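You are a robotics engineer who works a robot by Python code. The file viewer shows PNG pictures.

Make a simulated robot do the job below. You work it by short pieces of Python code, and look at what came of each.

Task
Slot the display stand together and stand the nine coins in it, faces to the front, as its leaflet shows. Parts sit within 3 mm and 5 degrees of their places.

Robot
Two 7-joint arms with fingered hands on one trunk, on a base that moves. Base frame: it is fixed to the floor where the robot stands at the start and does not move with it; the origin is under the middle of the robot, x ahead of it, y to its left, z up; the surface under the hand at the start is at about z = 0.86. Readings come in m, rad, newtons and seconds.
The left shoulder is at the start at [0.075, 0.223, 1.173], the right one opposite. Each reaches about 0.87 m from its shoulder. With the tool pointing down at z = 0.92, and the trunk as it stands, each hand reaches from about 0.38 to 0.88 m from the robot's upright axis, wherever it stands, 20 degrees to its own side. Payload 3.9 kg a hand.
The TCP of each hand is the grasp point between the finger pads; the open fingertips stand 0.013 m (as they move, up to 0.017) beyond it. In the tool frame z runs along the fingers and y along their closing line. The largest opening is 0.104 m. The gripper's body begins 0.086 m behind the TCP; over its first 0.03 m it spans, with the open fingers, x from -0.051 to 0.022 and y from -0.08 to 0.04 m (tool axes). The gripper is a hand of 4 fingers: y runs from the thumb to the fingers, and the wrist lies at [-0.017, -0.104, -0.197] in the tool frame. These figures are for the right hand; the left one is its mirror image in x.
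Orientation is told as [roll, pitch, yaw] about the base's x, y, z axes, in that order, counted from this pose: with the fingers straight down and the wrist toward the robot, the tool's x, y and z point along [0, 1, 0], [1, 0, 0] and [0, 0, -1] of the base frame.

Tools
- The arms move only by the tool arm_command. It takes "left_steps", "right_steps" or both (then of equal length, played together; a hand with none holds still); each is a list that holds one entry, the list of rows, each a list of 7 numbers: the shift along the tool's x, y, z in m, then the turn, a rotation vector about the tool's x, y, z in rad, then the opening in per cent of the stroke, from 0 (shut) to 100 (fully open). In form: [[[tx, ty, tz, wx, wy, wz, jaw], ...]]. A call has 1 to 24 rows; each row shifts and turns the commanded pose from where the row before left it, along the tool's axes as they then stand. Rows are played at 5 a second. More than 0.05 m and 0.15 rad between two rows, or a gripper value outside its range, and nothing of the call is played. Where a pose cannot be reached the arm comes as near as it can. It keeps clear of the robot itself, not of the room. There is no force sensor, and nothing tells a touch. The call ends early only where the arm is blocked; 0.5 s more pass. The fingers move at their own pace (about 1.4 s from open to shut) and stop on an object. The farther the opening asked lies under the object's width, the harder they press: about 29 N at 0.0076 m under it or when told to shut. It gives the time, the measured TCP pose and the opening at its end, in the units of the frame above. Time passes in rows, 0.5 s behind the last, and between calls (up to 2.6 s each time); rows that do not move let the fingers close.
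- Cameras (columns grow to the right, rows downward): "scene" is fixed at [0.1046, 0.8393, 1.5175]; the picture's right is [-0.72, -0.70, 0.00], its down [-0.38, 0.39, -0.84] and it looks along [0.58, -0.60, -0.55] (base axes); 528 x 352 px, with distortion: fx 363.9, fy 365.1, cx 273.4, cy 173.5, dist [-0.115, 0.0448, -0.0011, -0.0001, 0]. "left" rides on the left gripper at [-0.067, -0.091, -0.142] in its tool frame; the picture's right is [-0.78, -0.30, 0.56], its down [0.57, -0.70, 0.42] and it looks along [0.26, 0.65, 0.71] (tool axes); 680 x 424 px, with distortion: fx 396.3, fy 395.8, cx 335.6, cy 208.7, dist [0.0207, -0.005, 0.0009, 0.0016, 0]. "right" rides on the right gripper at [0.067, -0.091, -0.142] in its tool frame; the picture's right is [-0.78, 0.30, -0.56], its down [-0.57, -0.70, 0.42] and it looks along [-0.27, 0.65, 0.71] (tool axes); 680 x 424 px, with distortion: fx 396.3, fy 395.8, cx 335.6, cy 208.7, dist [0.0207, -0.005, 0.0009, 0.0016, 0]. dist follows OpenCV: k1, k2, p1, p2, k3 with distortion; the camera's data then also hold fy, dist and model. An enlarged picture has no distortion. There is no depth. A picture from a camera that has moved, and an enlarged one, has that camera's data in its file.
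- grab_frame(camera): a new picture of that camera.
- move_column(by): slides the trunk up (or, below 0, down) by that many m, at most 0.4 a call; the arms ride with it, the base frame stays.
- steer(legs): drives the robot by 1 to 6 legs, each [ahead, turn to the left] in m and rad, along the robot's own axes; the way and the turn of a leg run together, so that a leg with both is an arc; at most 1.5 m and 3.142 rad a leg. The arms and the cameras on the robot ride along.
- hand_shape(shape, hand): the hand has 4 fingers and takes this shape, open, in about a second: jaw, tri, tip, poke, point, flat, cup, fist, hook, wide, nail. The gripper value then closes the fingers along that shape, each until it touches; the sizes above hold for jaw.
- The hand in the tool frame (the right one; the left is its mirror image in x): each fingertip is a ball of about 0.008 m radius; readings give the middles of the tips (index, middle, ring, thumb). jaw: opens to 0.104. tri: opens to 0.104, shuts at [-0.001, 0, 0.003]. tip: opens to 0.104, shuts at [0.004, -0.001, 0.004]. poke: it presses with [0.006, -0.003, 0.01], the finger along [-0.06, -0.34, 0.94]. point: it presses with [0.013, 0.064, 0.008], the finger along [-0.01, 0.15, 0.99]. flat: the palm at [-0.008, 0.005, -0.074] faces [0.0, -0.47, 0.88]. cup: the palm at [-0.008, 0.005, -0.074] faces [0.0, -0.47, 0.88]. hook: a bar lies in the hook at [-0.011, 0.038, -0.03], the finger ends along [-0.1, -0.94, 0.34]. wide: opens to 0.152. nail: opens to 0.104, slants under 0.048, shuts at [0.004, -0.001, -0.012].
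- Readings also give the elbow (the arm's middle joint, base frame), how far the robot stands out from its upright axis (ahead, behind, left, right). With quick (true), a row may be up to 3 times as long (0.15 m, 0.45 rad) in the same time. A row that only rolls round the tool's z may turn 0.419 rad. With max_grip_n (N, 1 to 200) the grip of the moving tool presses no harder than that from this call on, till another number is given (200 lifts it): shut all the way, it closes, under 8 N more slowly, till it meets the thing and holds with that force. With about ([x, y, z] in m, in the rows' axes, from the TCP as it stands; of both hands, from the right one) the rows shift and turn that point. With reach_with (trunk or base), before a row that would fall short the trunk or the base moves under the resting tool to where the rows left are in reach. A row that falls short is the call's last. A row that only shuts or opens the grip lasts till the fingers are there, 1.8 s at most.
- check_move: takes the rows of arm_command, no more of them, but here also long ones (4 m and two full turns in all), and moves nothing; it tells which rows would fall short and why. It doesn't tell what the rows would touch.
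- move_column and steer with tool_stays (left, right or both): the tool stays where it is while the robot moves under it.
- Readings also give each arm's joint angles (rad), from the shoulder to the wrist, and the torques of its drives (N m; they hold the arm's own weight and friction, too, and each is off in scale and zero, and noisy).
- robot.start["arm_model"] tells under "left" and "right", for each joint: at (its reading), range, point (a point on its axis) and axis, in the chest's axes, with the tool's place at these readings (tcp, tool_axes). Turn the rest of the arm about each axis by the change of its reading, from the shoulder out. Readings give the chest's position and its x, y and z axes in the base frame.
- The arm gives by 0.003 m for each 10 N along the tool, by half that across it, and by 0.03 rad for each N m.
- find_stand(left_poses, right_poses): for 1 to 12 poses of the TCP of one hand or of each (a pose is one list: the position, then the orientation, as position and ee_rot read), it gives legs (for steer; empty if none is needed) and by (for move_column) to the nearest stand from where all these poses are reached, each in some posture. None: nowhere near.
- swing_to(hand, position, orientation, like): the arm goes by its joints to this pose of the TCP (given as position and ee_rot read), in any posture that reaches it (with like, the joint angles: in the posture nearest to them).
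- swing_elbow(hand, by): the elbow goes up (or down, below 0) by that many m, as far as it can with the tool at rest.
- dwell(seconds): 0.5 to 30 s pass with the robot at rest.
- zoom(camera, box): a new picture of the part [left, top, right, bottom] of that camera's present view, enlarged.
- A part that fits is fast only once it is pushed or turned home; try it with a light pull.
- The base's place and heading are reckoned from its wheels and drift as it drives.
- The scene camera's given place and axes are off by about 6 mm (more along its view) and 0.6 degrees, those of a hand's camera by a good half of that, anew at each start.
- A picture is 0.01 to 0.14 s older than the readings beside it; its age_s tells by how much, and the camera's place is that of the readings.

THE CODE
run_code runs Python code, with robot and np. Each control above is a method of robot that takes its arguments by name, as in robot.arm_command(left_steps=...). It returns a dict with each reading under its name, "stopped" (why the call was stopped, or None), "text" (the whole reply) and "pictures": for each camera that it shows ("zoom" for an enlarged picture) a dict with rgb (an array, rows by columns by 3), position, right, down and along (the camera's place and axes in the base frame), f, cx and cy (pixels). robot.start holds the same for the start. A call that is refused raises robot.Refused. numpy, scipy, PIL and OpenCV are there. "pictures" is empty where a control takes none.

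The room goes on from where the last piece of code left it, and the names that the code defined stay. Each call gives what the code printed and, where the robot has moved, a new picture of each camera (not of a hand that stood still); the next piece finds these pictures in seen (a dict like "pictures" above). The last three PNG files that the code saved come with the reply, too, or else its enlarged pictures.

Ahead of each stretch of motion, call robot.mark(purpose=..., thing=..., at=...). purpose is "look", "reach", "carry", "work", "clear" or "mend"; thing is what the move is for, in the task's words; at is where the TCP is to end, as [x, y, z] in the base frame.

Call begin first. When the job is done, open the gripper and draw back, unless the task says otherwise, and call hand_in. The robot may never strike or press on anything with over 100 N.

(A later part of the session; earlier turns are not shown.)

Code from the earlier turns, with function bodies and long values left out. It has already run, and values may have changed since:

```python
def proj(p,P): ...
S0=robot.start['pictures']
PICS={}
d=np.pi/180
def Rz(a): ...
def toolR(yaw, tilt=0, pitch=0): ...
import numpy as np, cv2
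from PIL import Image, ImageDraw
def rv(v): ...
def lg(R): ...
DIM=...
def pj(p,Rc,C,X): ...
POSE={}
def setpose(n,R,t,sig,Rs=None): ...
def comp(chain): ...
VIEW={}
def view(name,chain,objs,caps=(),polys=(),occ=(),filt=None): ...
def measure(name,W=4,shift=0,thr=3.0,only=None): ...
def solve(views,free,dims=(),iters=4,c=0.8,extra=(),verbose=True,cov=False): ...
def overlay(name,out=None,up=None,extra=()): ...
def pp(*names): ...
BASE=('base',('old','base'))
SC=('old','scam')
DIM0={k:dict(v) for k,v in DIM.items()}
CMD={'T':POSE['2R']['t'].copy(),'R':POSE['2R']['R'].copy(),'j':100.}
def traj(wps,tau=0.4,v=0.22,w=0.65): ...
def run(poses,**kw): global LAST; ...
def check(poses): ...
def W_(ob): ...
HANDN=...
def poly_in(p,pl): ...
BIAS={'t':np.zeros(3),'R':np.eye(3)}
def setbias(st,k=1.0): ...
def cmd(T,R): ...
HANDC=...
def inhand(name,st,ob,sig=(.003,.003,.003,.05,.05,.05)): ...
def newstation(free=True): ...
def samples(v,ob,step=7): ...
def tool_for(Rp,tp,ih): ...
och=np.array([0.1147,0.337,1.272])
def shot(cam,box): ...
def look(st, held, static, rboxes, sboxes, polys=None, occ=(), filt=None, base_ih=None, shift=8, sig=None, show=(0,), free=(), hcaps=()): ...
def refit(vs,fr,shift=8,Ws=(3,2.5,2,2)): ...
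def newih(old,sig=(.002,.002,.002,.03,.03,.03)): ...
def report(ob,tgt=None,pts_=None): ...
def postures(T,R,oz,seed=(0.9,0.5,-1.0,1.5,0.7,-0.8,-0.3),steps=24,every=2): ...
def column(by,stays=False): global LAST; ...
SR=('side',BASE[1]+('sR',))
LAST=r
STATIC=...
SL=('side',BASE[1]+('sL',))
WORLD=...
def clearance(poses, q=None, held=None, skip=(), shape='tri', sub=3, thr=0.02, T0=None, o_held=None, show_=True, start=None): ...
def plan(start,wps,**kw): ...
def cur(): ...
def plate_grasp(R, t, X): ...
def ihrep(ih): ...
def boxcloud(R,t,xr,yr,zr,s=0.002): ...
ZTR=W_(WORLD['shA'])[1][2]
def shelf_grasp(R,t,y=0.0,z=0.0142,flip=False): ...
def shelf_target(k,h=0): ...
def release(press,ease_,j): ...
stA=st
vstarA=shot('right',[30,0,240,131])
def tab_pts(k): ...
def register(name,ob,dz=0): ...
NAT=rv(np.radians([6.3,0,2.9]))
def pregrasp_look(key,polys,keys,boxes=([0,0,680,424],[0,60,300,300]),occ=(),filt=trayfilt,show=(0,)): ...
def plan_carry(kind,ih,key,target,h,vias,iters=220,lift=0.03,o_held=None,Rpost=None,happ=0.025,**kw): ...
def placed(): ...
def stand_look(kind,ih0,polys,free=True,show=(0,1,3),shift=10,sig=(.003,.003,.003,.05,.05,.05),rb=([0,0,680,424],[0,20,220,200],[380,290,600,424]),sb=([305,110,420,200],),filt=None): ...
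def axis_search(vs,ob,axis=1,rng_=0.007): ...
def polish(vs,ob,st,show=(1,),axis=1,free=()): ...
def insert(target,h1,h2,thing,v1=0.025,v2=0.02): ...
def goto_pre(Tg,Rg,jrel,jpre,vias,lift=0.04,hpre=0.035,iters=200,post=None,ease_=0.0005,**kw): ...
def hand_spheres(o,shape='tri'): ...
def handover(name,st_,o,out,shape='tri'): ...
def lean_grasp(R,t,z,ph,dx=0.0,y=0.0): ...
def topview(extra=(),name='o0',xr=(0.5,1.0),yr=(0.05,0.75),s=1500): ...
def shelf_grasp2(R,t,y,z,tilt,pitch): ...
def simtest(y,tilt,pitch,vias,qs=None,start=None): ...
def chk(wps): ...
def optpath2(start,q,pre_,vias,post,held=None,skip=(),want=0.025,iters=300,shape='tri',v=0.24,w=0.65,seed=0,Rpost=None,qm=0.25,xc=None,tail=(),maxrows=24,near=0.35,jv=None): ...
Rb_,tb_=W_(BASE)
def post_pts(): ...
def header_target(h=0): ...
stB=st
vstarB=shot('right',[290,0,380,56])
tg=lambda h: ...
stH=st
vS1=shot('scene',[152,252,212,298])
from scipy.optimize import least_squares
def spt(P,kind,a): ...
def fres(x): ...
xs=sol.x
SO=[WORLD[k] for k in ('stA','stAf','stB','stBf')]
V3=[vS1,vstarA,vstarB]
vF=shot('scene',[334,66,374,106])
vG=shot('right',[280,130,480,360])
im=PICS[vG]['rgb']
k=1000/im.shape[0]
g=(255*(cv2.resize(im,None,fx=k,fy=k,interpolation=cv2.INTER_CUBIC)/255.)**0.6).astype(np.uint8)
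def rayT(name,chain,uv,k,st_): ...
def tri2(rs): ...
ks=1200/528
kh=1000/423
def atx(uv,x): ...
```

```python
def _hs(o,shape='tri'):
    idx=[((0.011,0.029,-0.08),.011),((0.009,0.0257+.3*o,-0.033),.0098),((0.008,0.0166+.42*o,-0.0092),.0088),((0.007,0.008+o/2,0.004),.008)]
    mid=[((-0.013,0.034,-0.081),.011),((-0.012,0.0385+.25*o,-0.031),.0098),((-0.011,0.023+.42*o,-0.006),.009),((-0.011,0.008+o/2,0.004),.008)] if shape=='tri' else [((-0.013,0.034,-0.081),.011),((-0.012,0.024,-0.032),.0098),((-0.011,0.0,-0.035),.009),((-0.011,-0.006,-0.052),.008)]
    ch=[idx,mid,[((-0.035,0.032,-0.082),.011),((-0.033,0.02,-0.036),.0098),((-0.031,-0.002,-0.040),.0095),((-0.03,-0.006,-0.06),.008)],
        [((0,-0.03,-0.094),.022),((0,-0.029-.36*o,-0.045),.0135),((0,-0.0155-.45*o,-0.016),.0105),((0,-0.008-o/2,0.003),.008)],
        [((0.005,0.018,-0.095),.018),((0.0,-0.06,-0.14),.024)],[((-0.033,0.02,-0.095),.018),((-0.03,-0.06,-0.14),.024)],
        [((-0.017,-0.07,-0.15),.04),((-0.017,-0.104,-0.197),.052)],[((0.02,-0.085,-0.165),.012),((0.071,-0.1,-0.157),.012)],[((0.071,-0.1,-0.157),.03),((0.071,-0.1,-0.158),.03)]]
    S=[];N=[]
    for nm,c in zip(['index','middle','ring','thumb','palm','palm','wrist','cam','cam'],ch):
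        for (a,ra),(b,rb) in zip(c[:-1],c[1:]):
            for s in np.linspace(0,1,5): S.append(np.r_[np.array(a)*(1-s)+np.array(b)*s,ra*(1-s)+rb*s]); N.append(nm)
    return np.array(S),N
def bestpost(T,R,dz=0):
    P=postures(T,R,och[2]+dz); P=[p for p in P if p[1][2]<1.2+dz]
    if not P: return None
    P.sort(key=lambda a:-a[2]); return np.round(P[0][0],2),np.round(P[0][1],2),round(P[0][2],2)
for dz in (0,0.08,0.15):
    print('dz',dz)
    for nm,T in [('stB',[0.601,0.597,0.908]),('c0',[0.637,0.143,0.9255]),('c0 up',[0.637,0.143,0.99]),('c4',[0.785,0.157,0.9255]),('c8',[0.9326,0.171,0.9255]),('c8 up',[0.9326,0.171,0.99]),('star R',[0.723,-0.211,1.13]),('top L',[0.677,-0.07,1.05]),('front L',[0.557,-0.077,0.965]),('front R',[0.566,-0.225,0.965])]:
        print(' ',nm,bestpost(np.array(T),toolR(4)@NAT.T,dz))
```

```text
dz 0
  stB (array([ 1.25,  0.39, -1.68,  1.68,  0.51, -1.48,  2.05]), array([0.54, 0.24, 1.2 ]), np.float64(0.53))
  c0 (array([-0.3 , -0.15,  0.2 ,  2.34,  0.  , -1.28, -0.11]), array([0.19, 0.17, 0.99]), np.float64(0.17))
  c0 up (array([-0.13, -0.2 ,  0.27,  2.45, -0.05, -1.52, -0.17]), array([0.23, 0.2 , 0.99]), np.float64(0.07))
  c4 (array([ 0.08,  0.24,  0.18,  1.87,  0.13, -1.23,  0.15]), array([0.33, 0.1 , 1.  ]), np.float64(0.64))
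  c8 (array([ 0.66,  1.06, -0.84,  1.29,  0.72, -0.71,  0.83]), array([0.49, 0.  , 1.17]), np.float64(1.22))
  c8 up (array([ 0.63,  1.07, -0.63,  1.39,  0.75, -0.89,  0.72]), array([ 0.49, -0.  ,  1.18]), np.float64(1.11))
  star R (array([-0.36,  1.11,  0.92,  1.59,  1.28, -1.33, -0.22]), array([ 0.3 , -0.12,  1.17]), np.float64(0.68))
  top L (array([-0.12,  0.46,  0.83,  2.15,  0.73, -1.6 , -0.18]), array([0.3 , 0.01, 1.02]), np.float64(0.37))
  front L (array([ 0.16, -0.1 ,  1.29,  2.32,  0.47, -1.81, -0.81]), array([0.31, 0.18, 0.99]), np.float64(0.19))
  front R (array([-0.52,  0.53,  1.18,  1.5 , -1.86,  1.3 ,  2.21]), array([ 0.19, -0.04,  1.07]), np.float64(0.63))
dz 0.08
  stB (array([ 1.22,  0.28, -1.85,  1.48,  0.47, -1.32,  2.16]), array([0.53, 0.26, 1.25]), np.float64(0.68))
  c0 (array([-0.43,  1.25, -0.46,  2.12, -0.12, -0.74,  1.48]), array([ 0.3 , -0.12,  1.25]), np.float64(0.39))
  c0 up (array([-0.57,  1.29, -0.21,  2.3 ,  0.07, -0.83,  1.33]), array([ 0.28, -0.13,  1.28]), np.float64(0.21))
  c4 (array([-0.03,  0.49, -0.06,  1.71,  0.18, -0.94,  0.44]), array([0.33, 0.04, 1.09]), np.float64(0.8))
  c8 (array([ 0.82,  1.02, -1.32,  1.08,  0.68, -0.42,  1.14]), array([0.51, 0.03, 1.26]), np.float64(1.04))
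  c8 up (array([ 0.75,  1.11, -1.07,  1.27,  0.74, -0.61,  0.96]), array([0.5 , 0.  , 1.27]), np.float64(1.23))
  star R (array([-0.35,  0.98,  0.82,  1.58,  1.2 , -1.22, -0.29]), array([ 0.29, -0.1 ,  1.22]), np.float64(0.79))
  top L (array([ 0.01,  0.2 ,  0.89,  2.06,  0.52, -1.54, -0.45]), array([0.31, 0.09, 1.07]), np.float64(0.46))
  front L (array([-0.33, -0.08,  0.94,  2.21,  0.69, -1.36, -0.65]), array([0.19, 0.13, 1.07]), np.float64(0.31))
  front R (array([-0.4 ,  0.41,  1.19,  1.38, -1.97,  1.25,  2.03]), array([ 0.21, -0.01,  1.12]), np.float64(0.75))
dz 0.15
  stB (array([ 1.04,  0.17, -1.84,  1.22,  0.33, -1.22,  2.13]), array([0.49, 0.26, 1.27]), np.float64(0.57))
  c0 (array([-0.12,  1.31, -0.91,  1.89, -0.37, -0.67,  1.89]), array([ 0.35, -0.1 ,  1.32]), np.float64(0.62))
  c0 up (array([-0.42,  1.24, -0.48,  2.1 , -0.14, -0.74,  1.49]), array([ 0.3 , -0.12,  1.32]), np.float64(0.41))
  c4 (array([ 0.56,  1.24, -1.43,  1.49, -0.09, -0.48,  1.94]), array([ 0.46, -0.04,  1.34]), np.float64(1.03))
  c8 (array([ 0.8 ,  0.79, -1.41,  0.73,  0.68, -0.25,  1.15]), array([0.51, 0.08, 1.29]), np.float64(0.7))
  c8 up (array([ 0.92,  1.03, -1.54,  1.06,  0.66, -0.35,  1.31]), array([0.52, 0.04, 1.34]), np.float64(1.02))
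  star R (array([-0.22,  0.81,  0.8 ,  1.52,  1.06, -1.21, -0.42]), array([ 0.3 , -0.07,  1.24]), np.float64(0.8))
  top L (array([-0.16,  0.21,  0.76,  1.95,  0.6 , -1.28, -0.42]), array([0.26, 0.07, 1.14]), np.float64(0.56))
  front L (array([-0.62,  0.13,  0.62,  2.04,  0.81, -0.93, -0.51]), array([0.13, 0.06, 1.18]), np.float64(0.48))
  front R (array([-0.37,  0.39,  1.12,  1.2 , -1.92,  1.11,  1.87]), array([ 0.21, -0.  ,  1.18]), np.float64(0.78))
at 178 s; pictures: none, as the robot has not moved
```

```python
GS=[0,0.002,0.0378]
R_,t_=W_(WORLD['stB']); Tg,Rg=plate_grasp(R_,t_,GS); print(Tg)
s0=(CMD['T']+[0,0,0.0012],CMD['R'].copy(),18)
post=[(Tg+[0,-0.005,0.06],Rg,14),(Tg+[0,0,0.028],Rg,14,0.12)]
w=optpath2(s0,LAST['right_joint angles'],[(s0[0]+[0,0,0.025],s0[1],18,0.12)],[[0.70,-0.05,1.12,5,5,0],[0.70,0.2,1.05,10,10,0],[0.64,0.48,0.99,8,5,0]],post,iters=400,Rpost=NAT.T,qm=0.22,want=0.03,v=0.235)
p1=plan(s0,w,v=0.235); s1=clearance(p1,start=s0,thr=0.03); p2=plan(p1[-1],[(Tg,Rg,14,0.06)]); clearance(p2,q=s1[-1][0],start=p1[-1],thr=0.02); print(check(p1+p2)); print(np.round([p[0] for p in p1[::2]],3))
```

```text
[0.6018 0.5993 0.9075]
cost 5.25 t 31.3 [[0.724, -0.018, 1.148, 3.813, 0.858, -1.585], [0.722, 0.169, 1.074, 3.165, 4.024, 2.18], [0.609, 0.567, 0.956, 4.325, 3.216, 2.071]]
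 rows 22 close: {'thumb-Phdr': (np.float64(6.0), 1), 'index-Phdr': (np.float64(6.6), 0), 'thumb-stB': (np.float64(7.8), 21), 'middle-Phdr': (np.float64(7.8), 0), 'middle-stB': (np.float64(13.0), 21), 'index-stB': (np.float64(13.3), 21), 'ring-Phdr': (np.float64(22.7), 0), 'middle-stA': (np.float64(23.4), 21)}
 margins [0.78 0.61 1.43 0.16 1.72 0.33 1.51] end q [ 0.73  0.21 -1.14  1.62 -0.01 -1.64  1.5 ] elbow [0.46 0.22 1.07]
 rows 5 close: {'thumb-stB': (np.float64(3.5), 2), 'index-stB': (np.float64(5.6), 3), 'middle-stB': (np.float64(6.5), 3), 'middle-stA': (np.float64(9.8), 4)}
 margins [1.86 0.61 1.39 0.9  2.83 0.38 1.47] end q [ 0.71  0.21 -1.17  1.57 -0.03 -1.58  1.53] elbow [0.46 0.22 1.06]
every row is in reach
[[ 0.719 -0.141  1.091]
 [ 0.72  -0.103  1.122]
 [ 0.724 -0.017  1.14 ]
 [ 0.723  0.068  1.114]
 [ 0.721  0.152  1.081]
 [ 0.703  0.236  1.054]
 [ 0.679  0.32   1.029]
 [ 0.655  0.404  1.004]
 [ 0.632  0.488  0.979]
 [ 0.609  0.569  0.962]
 [ 0.602  0.598  0.941]]
at 178 s; pictures: scene
```

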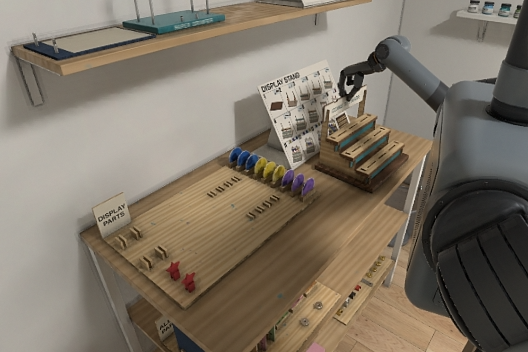

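```python
robot.mark(purpose='clear',thing='header',at=list(map(float,CMD['T']+[0,0,0.025])))
r=release(0,0.0012,18)
robot.mark(purpose='reach',thing='first star',at=list(map(float,Tg)))
r=run(p1)
st,vs=pregrasp_look('stB',[HANDN],['stA','stAf','stB','stBf'],boxes=([0,0,680,424],[200,180,460,400]),filt=None,show=(1,))
n=shot('scene',[140,215,230,300]); view(n,SC,SO); handover(n,st,0.0145,'o1')
n=shot('scene',[300,65,410,165]); view(n,SC,[BASE,SL,SR]+placed()); refit([n],['p_hdr'],4); report(WORLD['Phdr']); overlay(n,'o2')
```

```text
t 179.3 rows 2 pos [ 0.7187 -0.1406  1.0868] err mm [0.1 0.7 1.2] deg [-0.08 -0.19 -0.03] w 0.0181 q [-0.37  0.92  0.83  1.86  1.13 -1.27 -0.08] tq [ 3.22 14.26  7.27  3.66 -0.68  0.93  0.05] chest z 1.273
t 184.2 rows 22 pos [0.6013 0.6002 0.9361] err mm [-0.5  0.9  0.6] deg [ 0.09  0.12 -0.07] w 0.0145 q [ 0.74  0.2  -1.14  1.61 -0.01 -1.64  1.5 ] tq [12.91 -1.82  6.04  5.14 -1.59  0.29  0.1 ] chest z 1.2721
{'v178': (53, 0.33), 'v179': (97, 0.5)}
tcp in part frame [ 0.4  2.9 65.9] bias [-0.5  0.9  0.1] [ 0.07  0.14 -0.06]
{'v181': (350, 0.27)}
in base [ 94.2    0.12 160.17] [ 0.05 -1.28 -0.01]
at 184 s; pictures: scene, right, o0.png, o1.png, o2.png
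```

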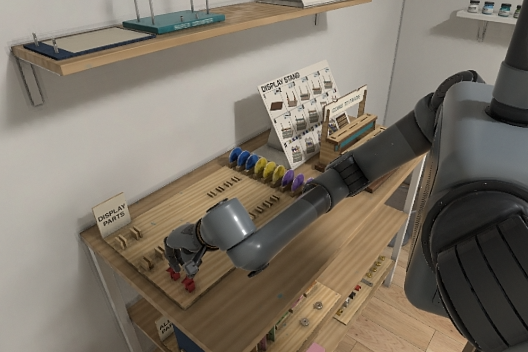

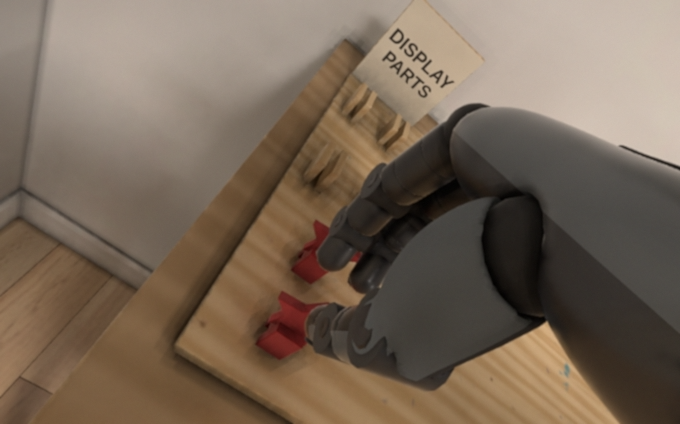

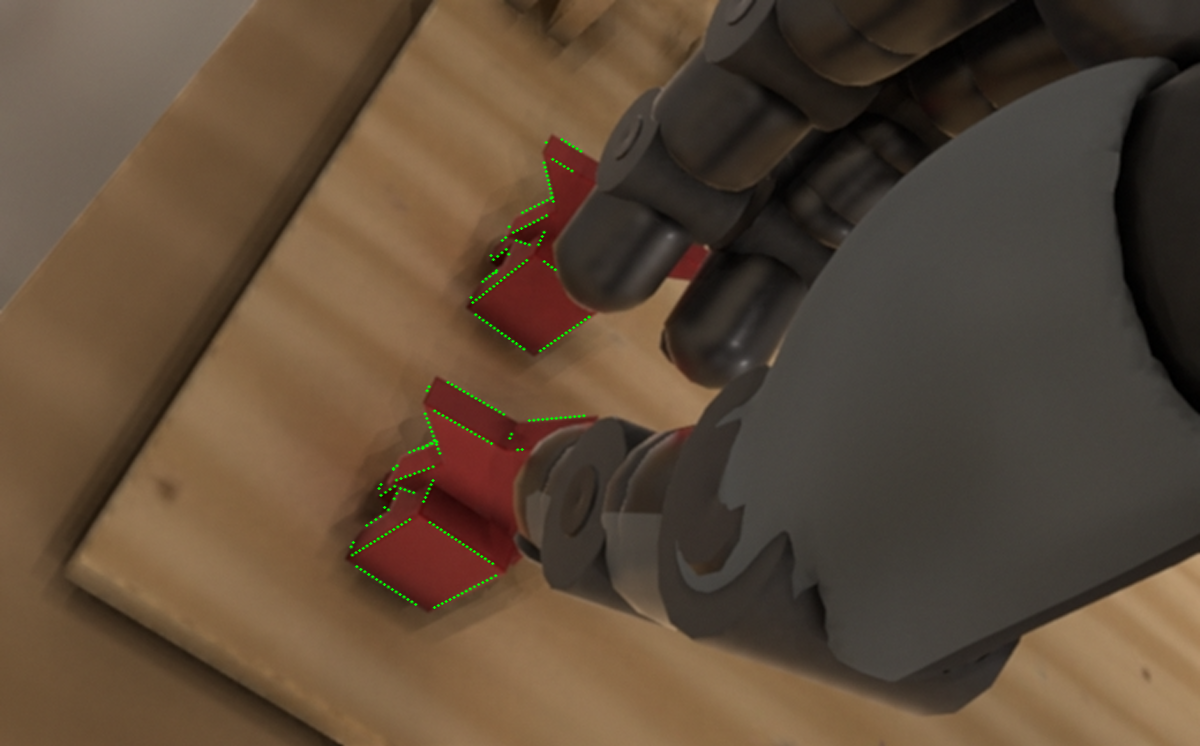

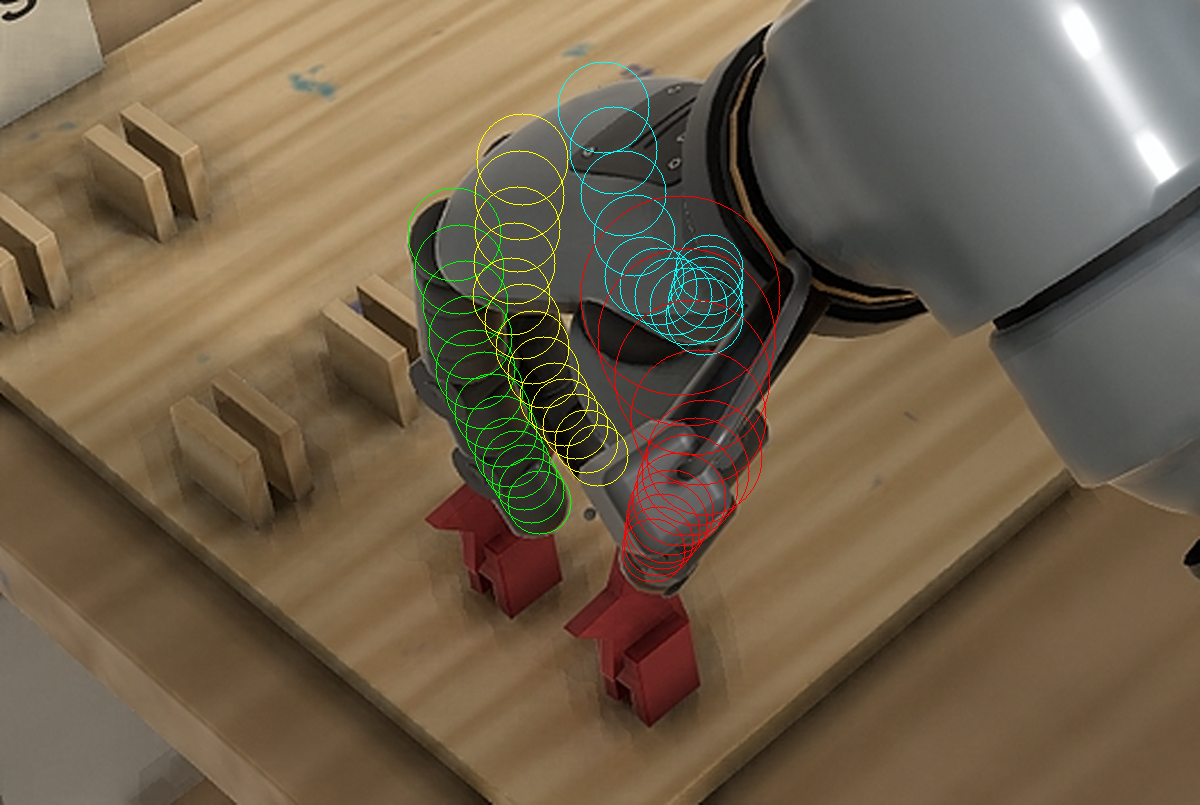

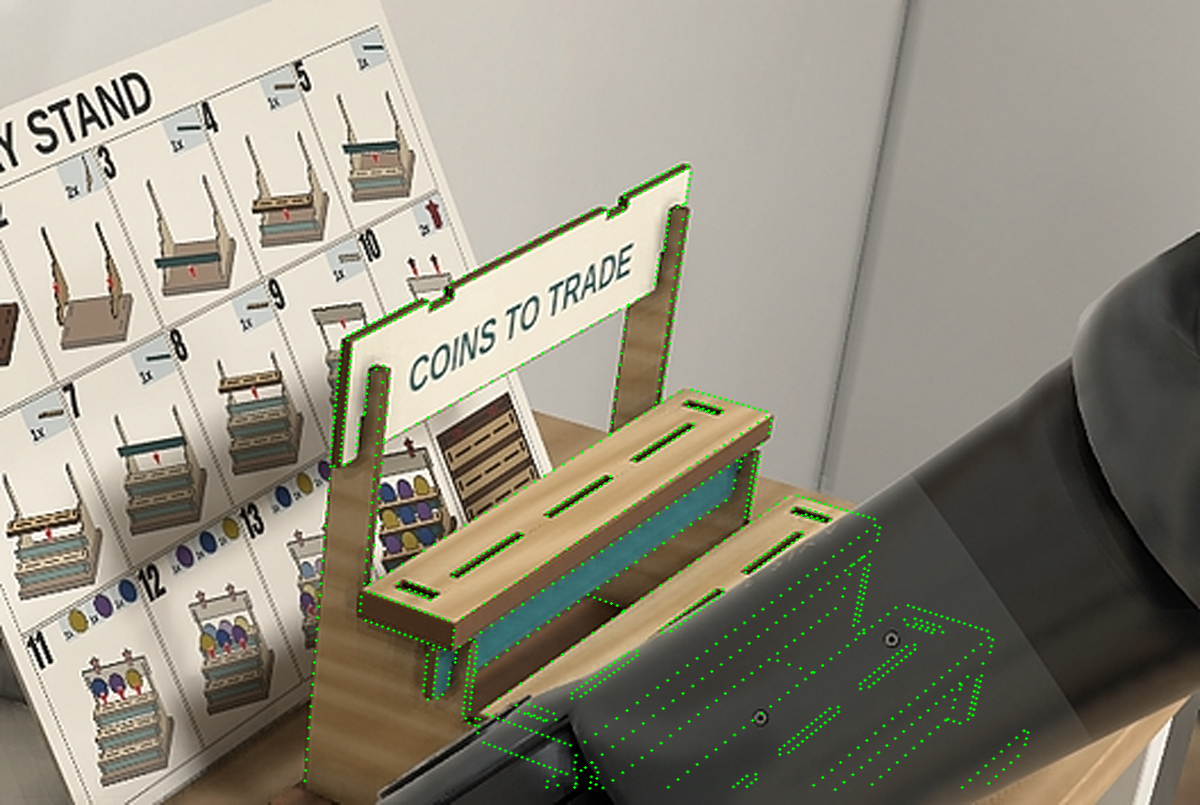

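```python
setbias(st,0.8)
Tg,Rg=cmd(*plate_grasp(R_,t_,GS))
poses=traj([(Tg,Rg,14,0.05)]);poses.append((Tg,Rg,0.0)); r=run(poses); print(r['right_fingertips'])
st=newstation(); inhand('ihT1',st,WORLD['stB'],sig=(.003,.003,.003,.08,.05,.05)); ob=('star',(st,'ihT1')); obf=('foot',(st,'ihT1'))
vs=look(st,ob,[obf,WORLD['stA'],WORLD['stAf']],[[220,190,420,350]],[[152,252,212,298]],polys=[HANDC],show=(0,1),shift=10)
ihrep('ihT1')
```

```text
t 186.9 rows 6 pos [0.6026 0.599  0.9072] err mm [ 0.4  0.4 -0.3] deg [ 0.14  0.23 -0.12] w 0.0 q [ 0.71  0.2  -1.17  1.56 -0.04 -1.57  1.52] tq [13.15 -3.    5.74  5.05 -1.49  0.19  0.02] chest z 1.2721
[[0.0062, 0.0075, 0.004], [-0.0118, 0.0066, 0.0019], [-0.0301, -0.0071, -0.0605], [-0.0004, -0.0079, 0.0027]]
{'v182': (114, 0.56), 'v183': (14, 0.25)}
tcp in part [-2.12  3.73 38.  ] part in tool [10.36  0.95  3.82]
at 187 s; pictures: scene, right, o0.png, o1.png
```

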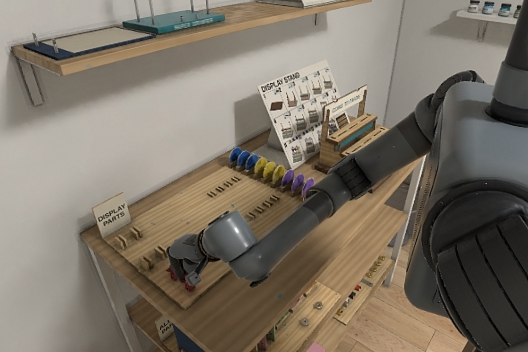

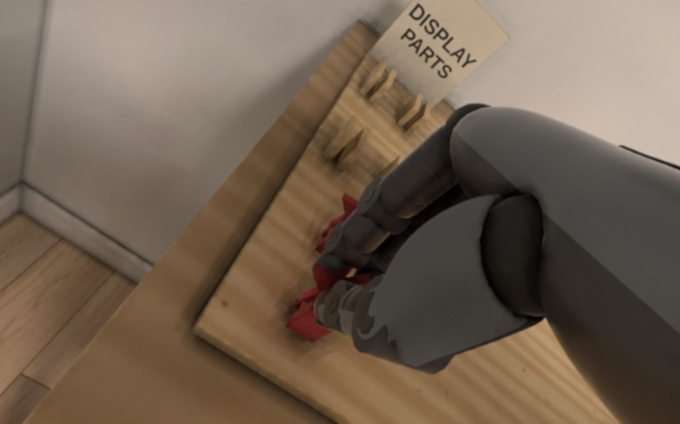

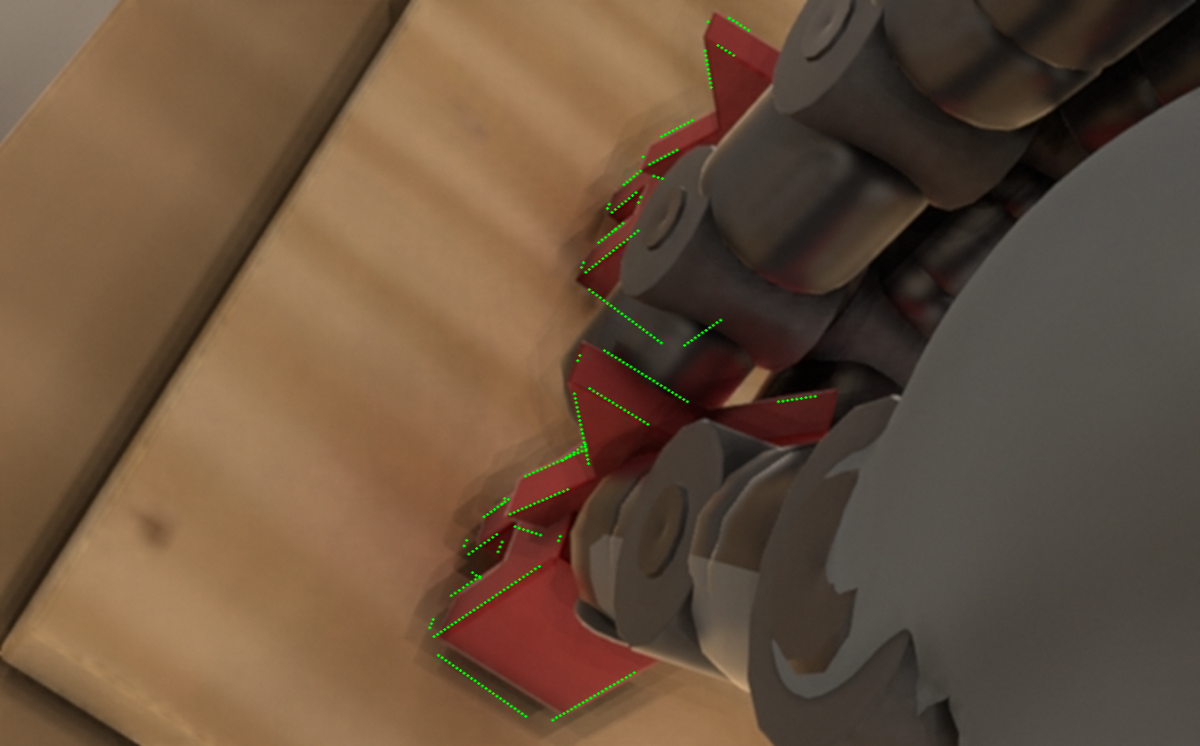

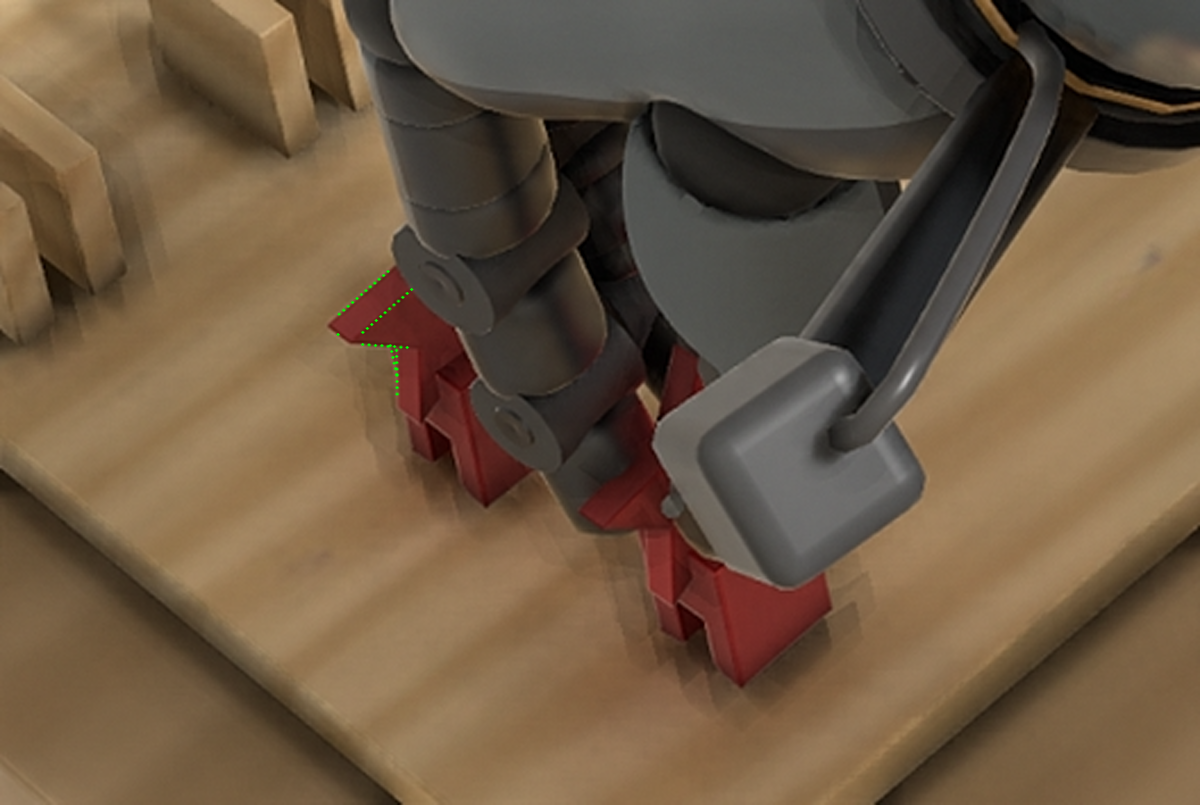

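```python
def SP():
    s,f=DIM['star'],DIM['foot']; return (s['t'],s['zc'],s['Ro'],s['Ri'],f['X'],f['t'],f['H'],f['g'],f['gd'])
def ptfit(ihn,st_,obsl):
    R0_,t0_=POSE[ihn]['R'].copy(),POSE[ihn]['t'].copy(); Rs,ts=comp((st_,))
    def f(x):
        R=rv(x[3:]*d)@R0_; t=t0_+x[:3]/1000; out=[]
        for nm,obs in obsl:
            p=PICS[nm]; k=1200/p['rgb'].shape[1]; X=np.array([Rs@(R@spt(SP(),kd,a)+t)+ts for kd,a,uv in obs])
            out.append((((pj(p,*comp(VIEW[nm]['chain']),X)+.5)*k-.5)-np.array([o[2] for o in obs])).ravel()/2)
        return np.r_[np.concatenate(out),x[:3]/5,x[3:]/10]
    s=least_squares(f,np.zeros(6),loss='soft_l1'); x=s.x; print('res px',np.abs(s.fun[:-6]).mean()*2,np.abs(s.fun[:-6]).max()*2)
    setpose(ihn,rv(x[3:]*d)@R0_,t0_+x[:3]/1000,[.001]*3+[.03]*3); ihrep(ihn)
ptfit('ihT1',st,[(vs[0],[('f',(-1,1,0),(435,637)),('f',(-1,-1,0),(562,713)),('f',(-1,1,1),(556,558)),('s',(2,-1),(568,383)),('s',(2,1),(585,340)),('s',(0,1),(836,389)),('s',(1,1),(703,409)),('s',(4,-1),(521,526)),('s',(4,1),(507,503)),('s',(3,-1),(594,472))]),
 (vs[1],[('s',(2,1),(581,511)),('s',(2,-1),(604,529)),('f',(-1,1,0),(742,686)),('f',(-1,-1,0),(831,609)),('f',(-1,1,1),(718,574)),('s',(4,-1),(675,607)),('s',(4,1),(653,592))])])
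# mask of the thumb (in front of the star) in the zoomed hand picture -> full-picture coordinates
p=PICS[vs[0]]
def unzoom(p,pl,k):
    pl=(np.array(pl,float)+.5)/k-.5; base=seen['right'] if 'right' in seen else None
    dv=np.c_[(pl[:,0]-p['cx'])/p['f'],(pl[:,1]-p['cy'])/p['f'],np.ones(len(pl))]@np.array([p['right'],p['down'],p['along']])
    return proj(base,np.array(base['position'])+dv*0.2)
THUMBC=unzoom(p,[(565,545),(580,490),(615,455),(660,440),(690,410),(720,410),(790,435),(830,420),(880,385),(905,380),(960,280),(1060,170),(1250,50),(1250,900),(745,900),(735,695),(640,668),(570,625)],1200/680)
print(np.round(THUMBC))
view(vs[0],(st,'heR'),[ob,obf],polys=[poly_in(p,THUMBC)]); refit([vs[0]],['ihT1'],0,(2.5,2,2)); ihrep('ihT1'); overlay(vs[0],'o0')
view(vs[1],SC,[ob,obf]); overlay(vs[1],'o1')
```

```text
res px 3.282206764684578 25.106009192194108
tcp in part [-1.02  3.11 36.31] part in tool [ 7.45 -0.63  0.57]
[[312. 306.]
 [316. 295.]
 [323. 287.]
 [333. 284.]
 [339. 278.]
 [346. 278.]
 [361. 283.]
 [369. 280.]
 [380. 272.]
 [385. 271.]
 [397. 250.]
 [418. 226.]
 [459. 201.]
 [460. 384.]
 [351. 383.]
 [349. 339.]
 [328. 333.]
 [313. 324.]]
{'v182': (87, 0.56)}
tcp in part [-1.02  2.99 36.07] part in tool [ 7.81 -0.5   1.34]
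at 187 s; pictures: o0.png, o1.png
```

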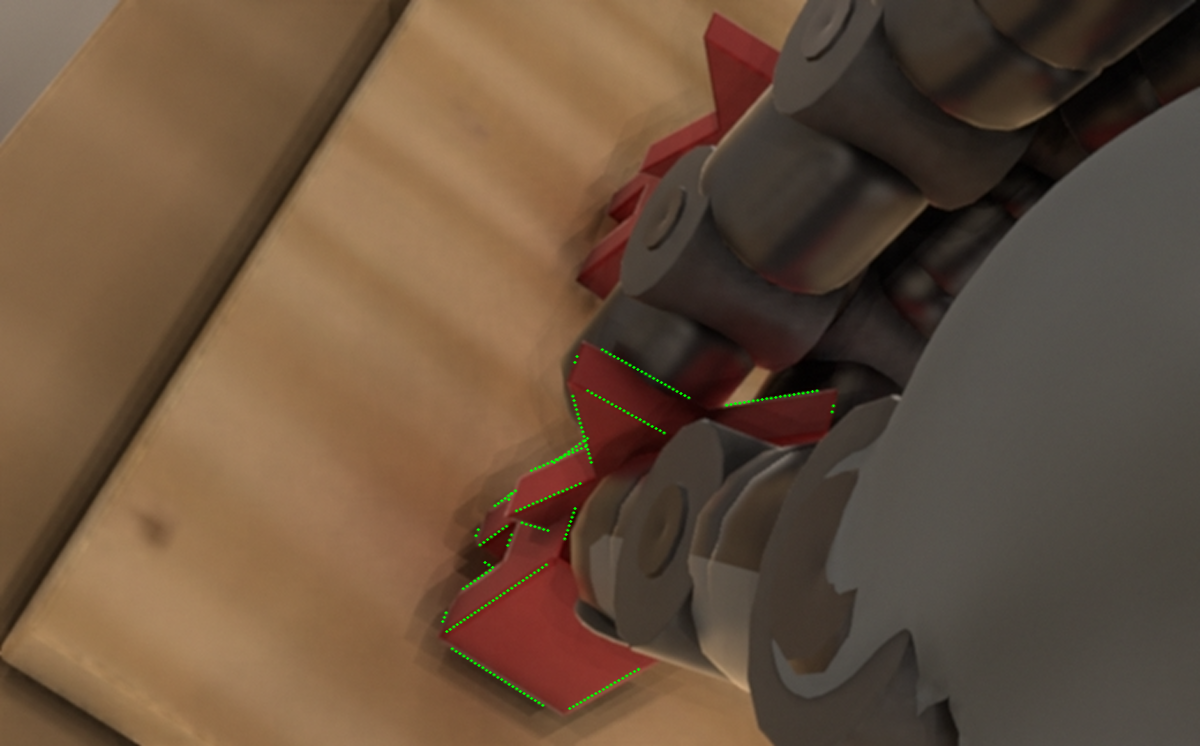

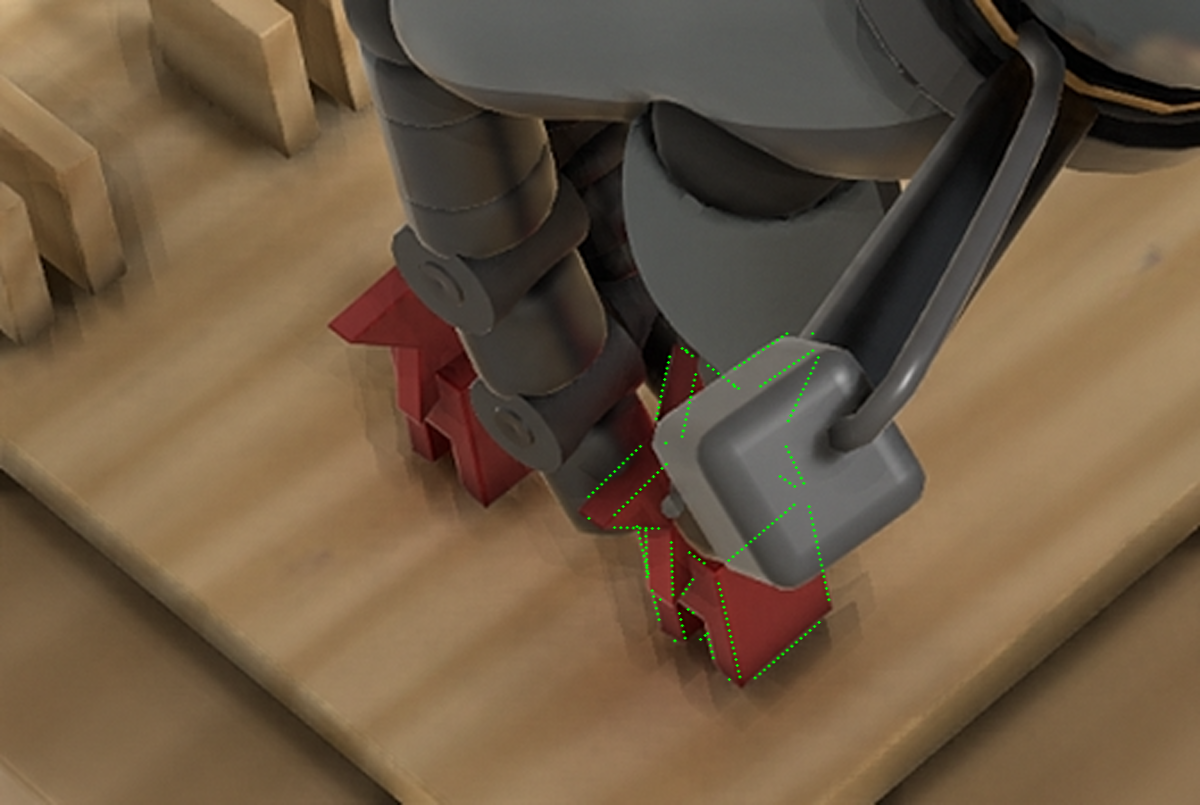

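```python
def star_target(s,h=0):
    R,t=W_(WORLD['Phdr']); g=DIM['header']; return R,t+R@np.array([0,s*g['sp'],g['H']-g['sd']-DIM['foot']['gd']])/1000+R[:,2]*h
BIAS['t']*=0;BIAS['R']=np.eye(3)
Th,Rh=tool_for(*star_target(-1,0.021),'ihT1')
robot.mark(purpose='carry',thing='first star',at=list(map(float,Th)))
del WORLD['stB'],WORLD['stBf']
r=column(0.11); print(r['right_fingertips'],r['right_width'])
H=('star',POSE['ihT1']['R'],POSE['ihT1']['t']); H2=('foot',)+H[1:]
post=[(Th+Rb_@[-0.012,0.02,0.022],Rh,0),(Th,Rh,0,0.1)]
w=optpath2(cur(),LAST['right_joint angles'],[],[[0.66,0.35,1.07,5,0,0],[0.69,0.0,1.15,4,0,0]],post,held=H2,want=0.03,qm=0.25,iters=300,Rpost=NAT.T)
p3=traj(w,v=0.24); clearance(p3,held=H2,thr=0.03); print(check(p3),Th); print(np.round([p[0] for p in p3[::2]],3))
```

```text
column [0.1153, 0.3356, 1.381] [0.6014, 0.5993, 1.0163] [0.602  0.5991 1.017 ] [ 0.72  0.2  -1.18  1.56 -0.02 -1.58  1.53] None
[[0.0062, 0.0075, 0.004], [-0.0118, 0.0066, 0.0019], [-0.0304, -0.0041, -0.065], [-0.0004, -0.0079, 0.0027]] 0.0
cost 5.48 t 28.7 [[0.697, 0.284, 1.116, 2.642, 0.871, 5.257], [0.718, -0.025, 1.165, 2.564, 1.459, 4.05]]
 rows 21 close: {'HELD-Phdr': (np.float64(7.6), 20)}
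 margins [0.51 0.64 1.4  0.2  1.52 0.4  1.48] end q [-0.57  1.06  0.75  1.62  1.34 -0.94 -0.2 ] elbow [ 0.26 -0.12  1.28]
every row is in reach [ 0.7209 -0.2087  1.1368]
[[ 0.605  0.588  1.02 ]
 [ 0.628  0.513  1.044]
 [ 0.654  0.426  1.071]
 [ 0.681  0.339  1.098]
 [ 0.699  0.25   1.121]
 [ 0.706  0.156  1.136]
 [ 0.712  0.063  1.151]
 [ 0.716 -0.031  1.163]
 [ 0.712 -0.125  1.161]
 [ 0.713 -0.196  1.15 ]
 [ 0.721 -0.209  1.137]]
at 189 s; pictures: scene, right, left
```

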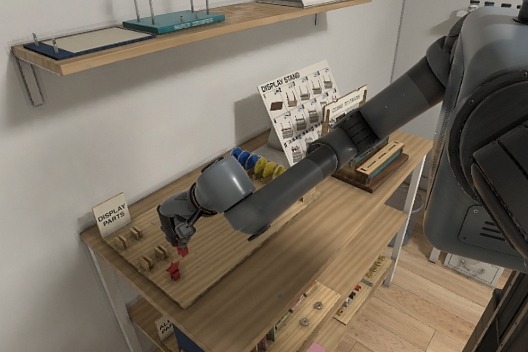

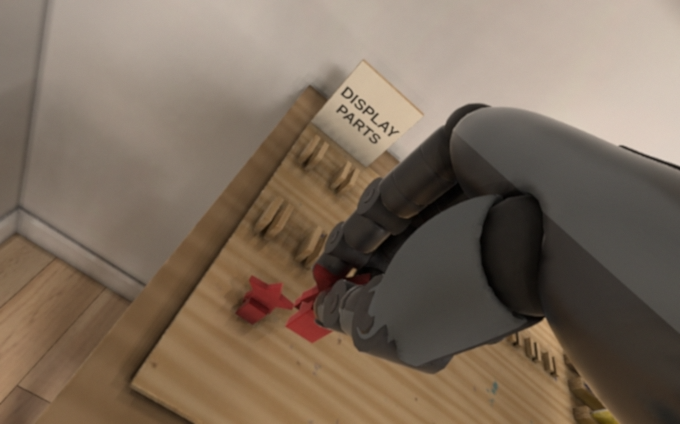

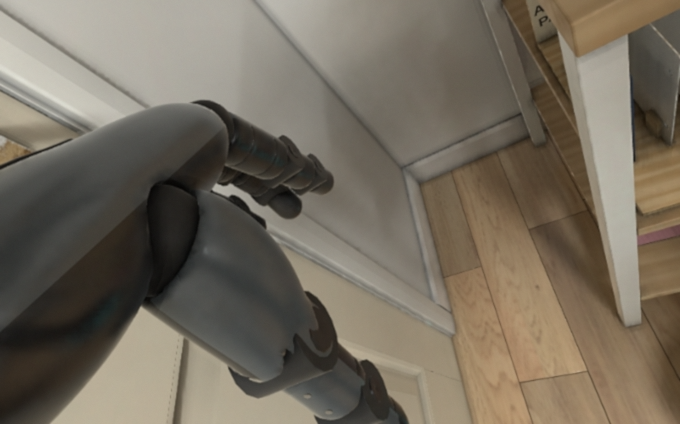

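```python
def fcaps(st_,o,shape='tri',pad=0.0025):
    S,N=_hs(o,shape); Rs,ts=comp((st_,)); X=S[:,:3]@Rs.T+ts; out=[]
    for i in range(0,len(S),5): out.append((X[i],X[i+4],max(S[i,3],S[i+4,3])+(pad if N[i] in('index','middle','thumb','ring') else 0.008)))
    w=ts+Rs@[-0.017,-0.104,-0.197]; out.append((w,np.array(LAST['right_elbow']),0.06)); return out
def sbox(X,w=60,h=42):
    p=S0['scene']; u=proj(p,np.array([X]))[0]; return [u[0]-w/2,u[1]-h/2,u[0]+w/2,u[1]+h/2]
def held_look(kinds,ih0,hmask,smask,statics,rb,sb,free=True,sig=(.002,.002,.002,.04,.04,.04),shift=8,fr=(),o=0.001,shape='tri',show=(),filt=None,extra=None):
    st=newstation(free); ih=newih(ih0,sig); obs=[(k,(st,ih)) for k in kinds]; vs=[]; shown=[]
    for b in rb:
        n=shot('right',b); PICS[n+'h']=PICS[n]
        view(n,(st,'heR'),statics,polys=[poly_in(PICS[n],smask)],occ=obs,filt=filt); view(n+'h',(st,'heR'),obs,polys=[poly_in(PICS[n],hmask)],occ=statics,filt=filt); vs+=[n,n+'h']; shown.append((n,n+'h'))
    for b in sb:
        n=shot('scene',b); view(n,SC,obs+list(statics),caps=fcaps(st,o,shape),filt=filt); vs.append(n); shown.append((n,))
    refit(vs,[st,ih]+list(fr),shift); ihrep(ih)
    print('bias',np.round((POSE[st]['t']-CMD['T'])*1000,1),np.round(np.degrees(lg(POSE[st]['R']@CMD['R'].T)),2))
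    for i,k in enumerate(show): overlay2(shown[k],f'o{i}')
    return st,ih,obs[0],vs,shown
def overlay2(names,out):
    im=VIEW[names[0]]['pic']['rgb']; k=1200/im.shape[1]; I=cv2.resize(im,None,fx=k,fy=k,interpolation=cv2.INTER_CUBIC)
    for nm in names:
        v=VIEW[nm]
        for ob_ in v['objs']:
            s=samples(v,ob_,2.5)
            if s is None: continue
            for q in (s[2]+.5)*k-.5: cv2.circle(I,(int(q[0]*16),int(q[1]*16)),14,(0,255,0),-1,cv2.LINE_AA,4)
    Image.fromarray(I).save(out+'.png')
def relto(ob_,Rt):
    R,t=W_(ob_); print('off target mm',np.round(Rt[0].T@(t-Rt[1])*1000,2),'deg',np.round(np.degrees(lg(Rt[0].T@R)),2))
r=run(p3); print(r['right_fingertips'])
STAT=lambda:[BASE,SL,SR]+placed()
POSE['p_hdr']['sig'][:]=[.001,.0007,.0003,.002,.02,.003]
st,ih,ob,vs,shown=held_look(['star','foot'],'ihT1',THUMBC,HANDC,STAT(),[[0,0,680,424],[220,220,400,380]],[[300,65,410,165],sbox(CMD['T']-[0,0,0.035],48,34)],fr=['p_hdr'],show=(0,1,3))
report(WORLD['Phdr']); relto(ob,star_target(-1))
```

```text
t 193.2 rows 21 pos [ 0.7216 -0.2089  1.1369] err mm [ 0.7 -0.2  0.1] deg [-0.03 -0.01 -0.04] w 0.0 q [-0.55  1.05  0.74  1.62  1.32 -0.96 -0.2 ] tq [ 1.7  14.27  8.35  2.8  -0.76  0.93  0.05] chest z 1.3819
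[[0.0062, 0.0075, 0.004], [-0.0118, 0.0066, 0.0019], [-0.0304, -0.0041, -0.065], [-0.0004, -0.0079, 0.0027]]
{'v185': (182, 0.39), 'v185h': (34, 0.47), 'v186': (137, 0.33), 'v186h': (81, 0.56), 'v187': (477, 0.35), 'v188': (160, 0.37)}
tcp in part [-0.38  2.48 35.83] part in tool [ 7.55 -0.64  3.  ]
bias [-0.5 -0.3 -0.9] [-0.05  0.01 -0.04]
in base [ 93.58   0.31 159.72] [ 0.05 -0.77 -0.04]
off target mm [-1.   -0.04 20.77] deg [-0.06 -0.76 -1.67]
at 193 s; pictures: scene, right, o0.png, o1.png, o2.png
```

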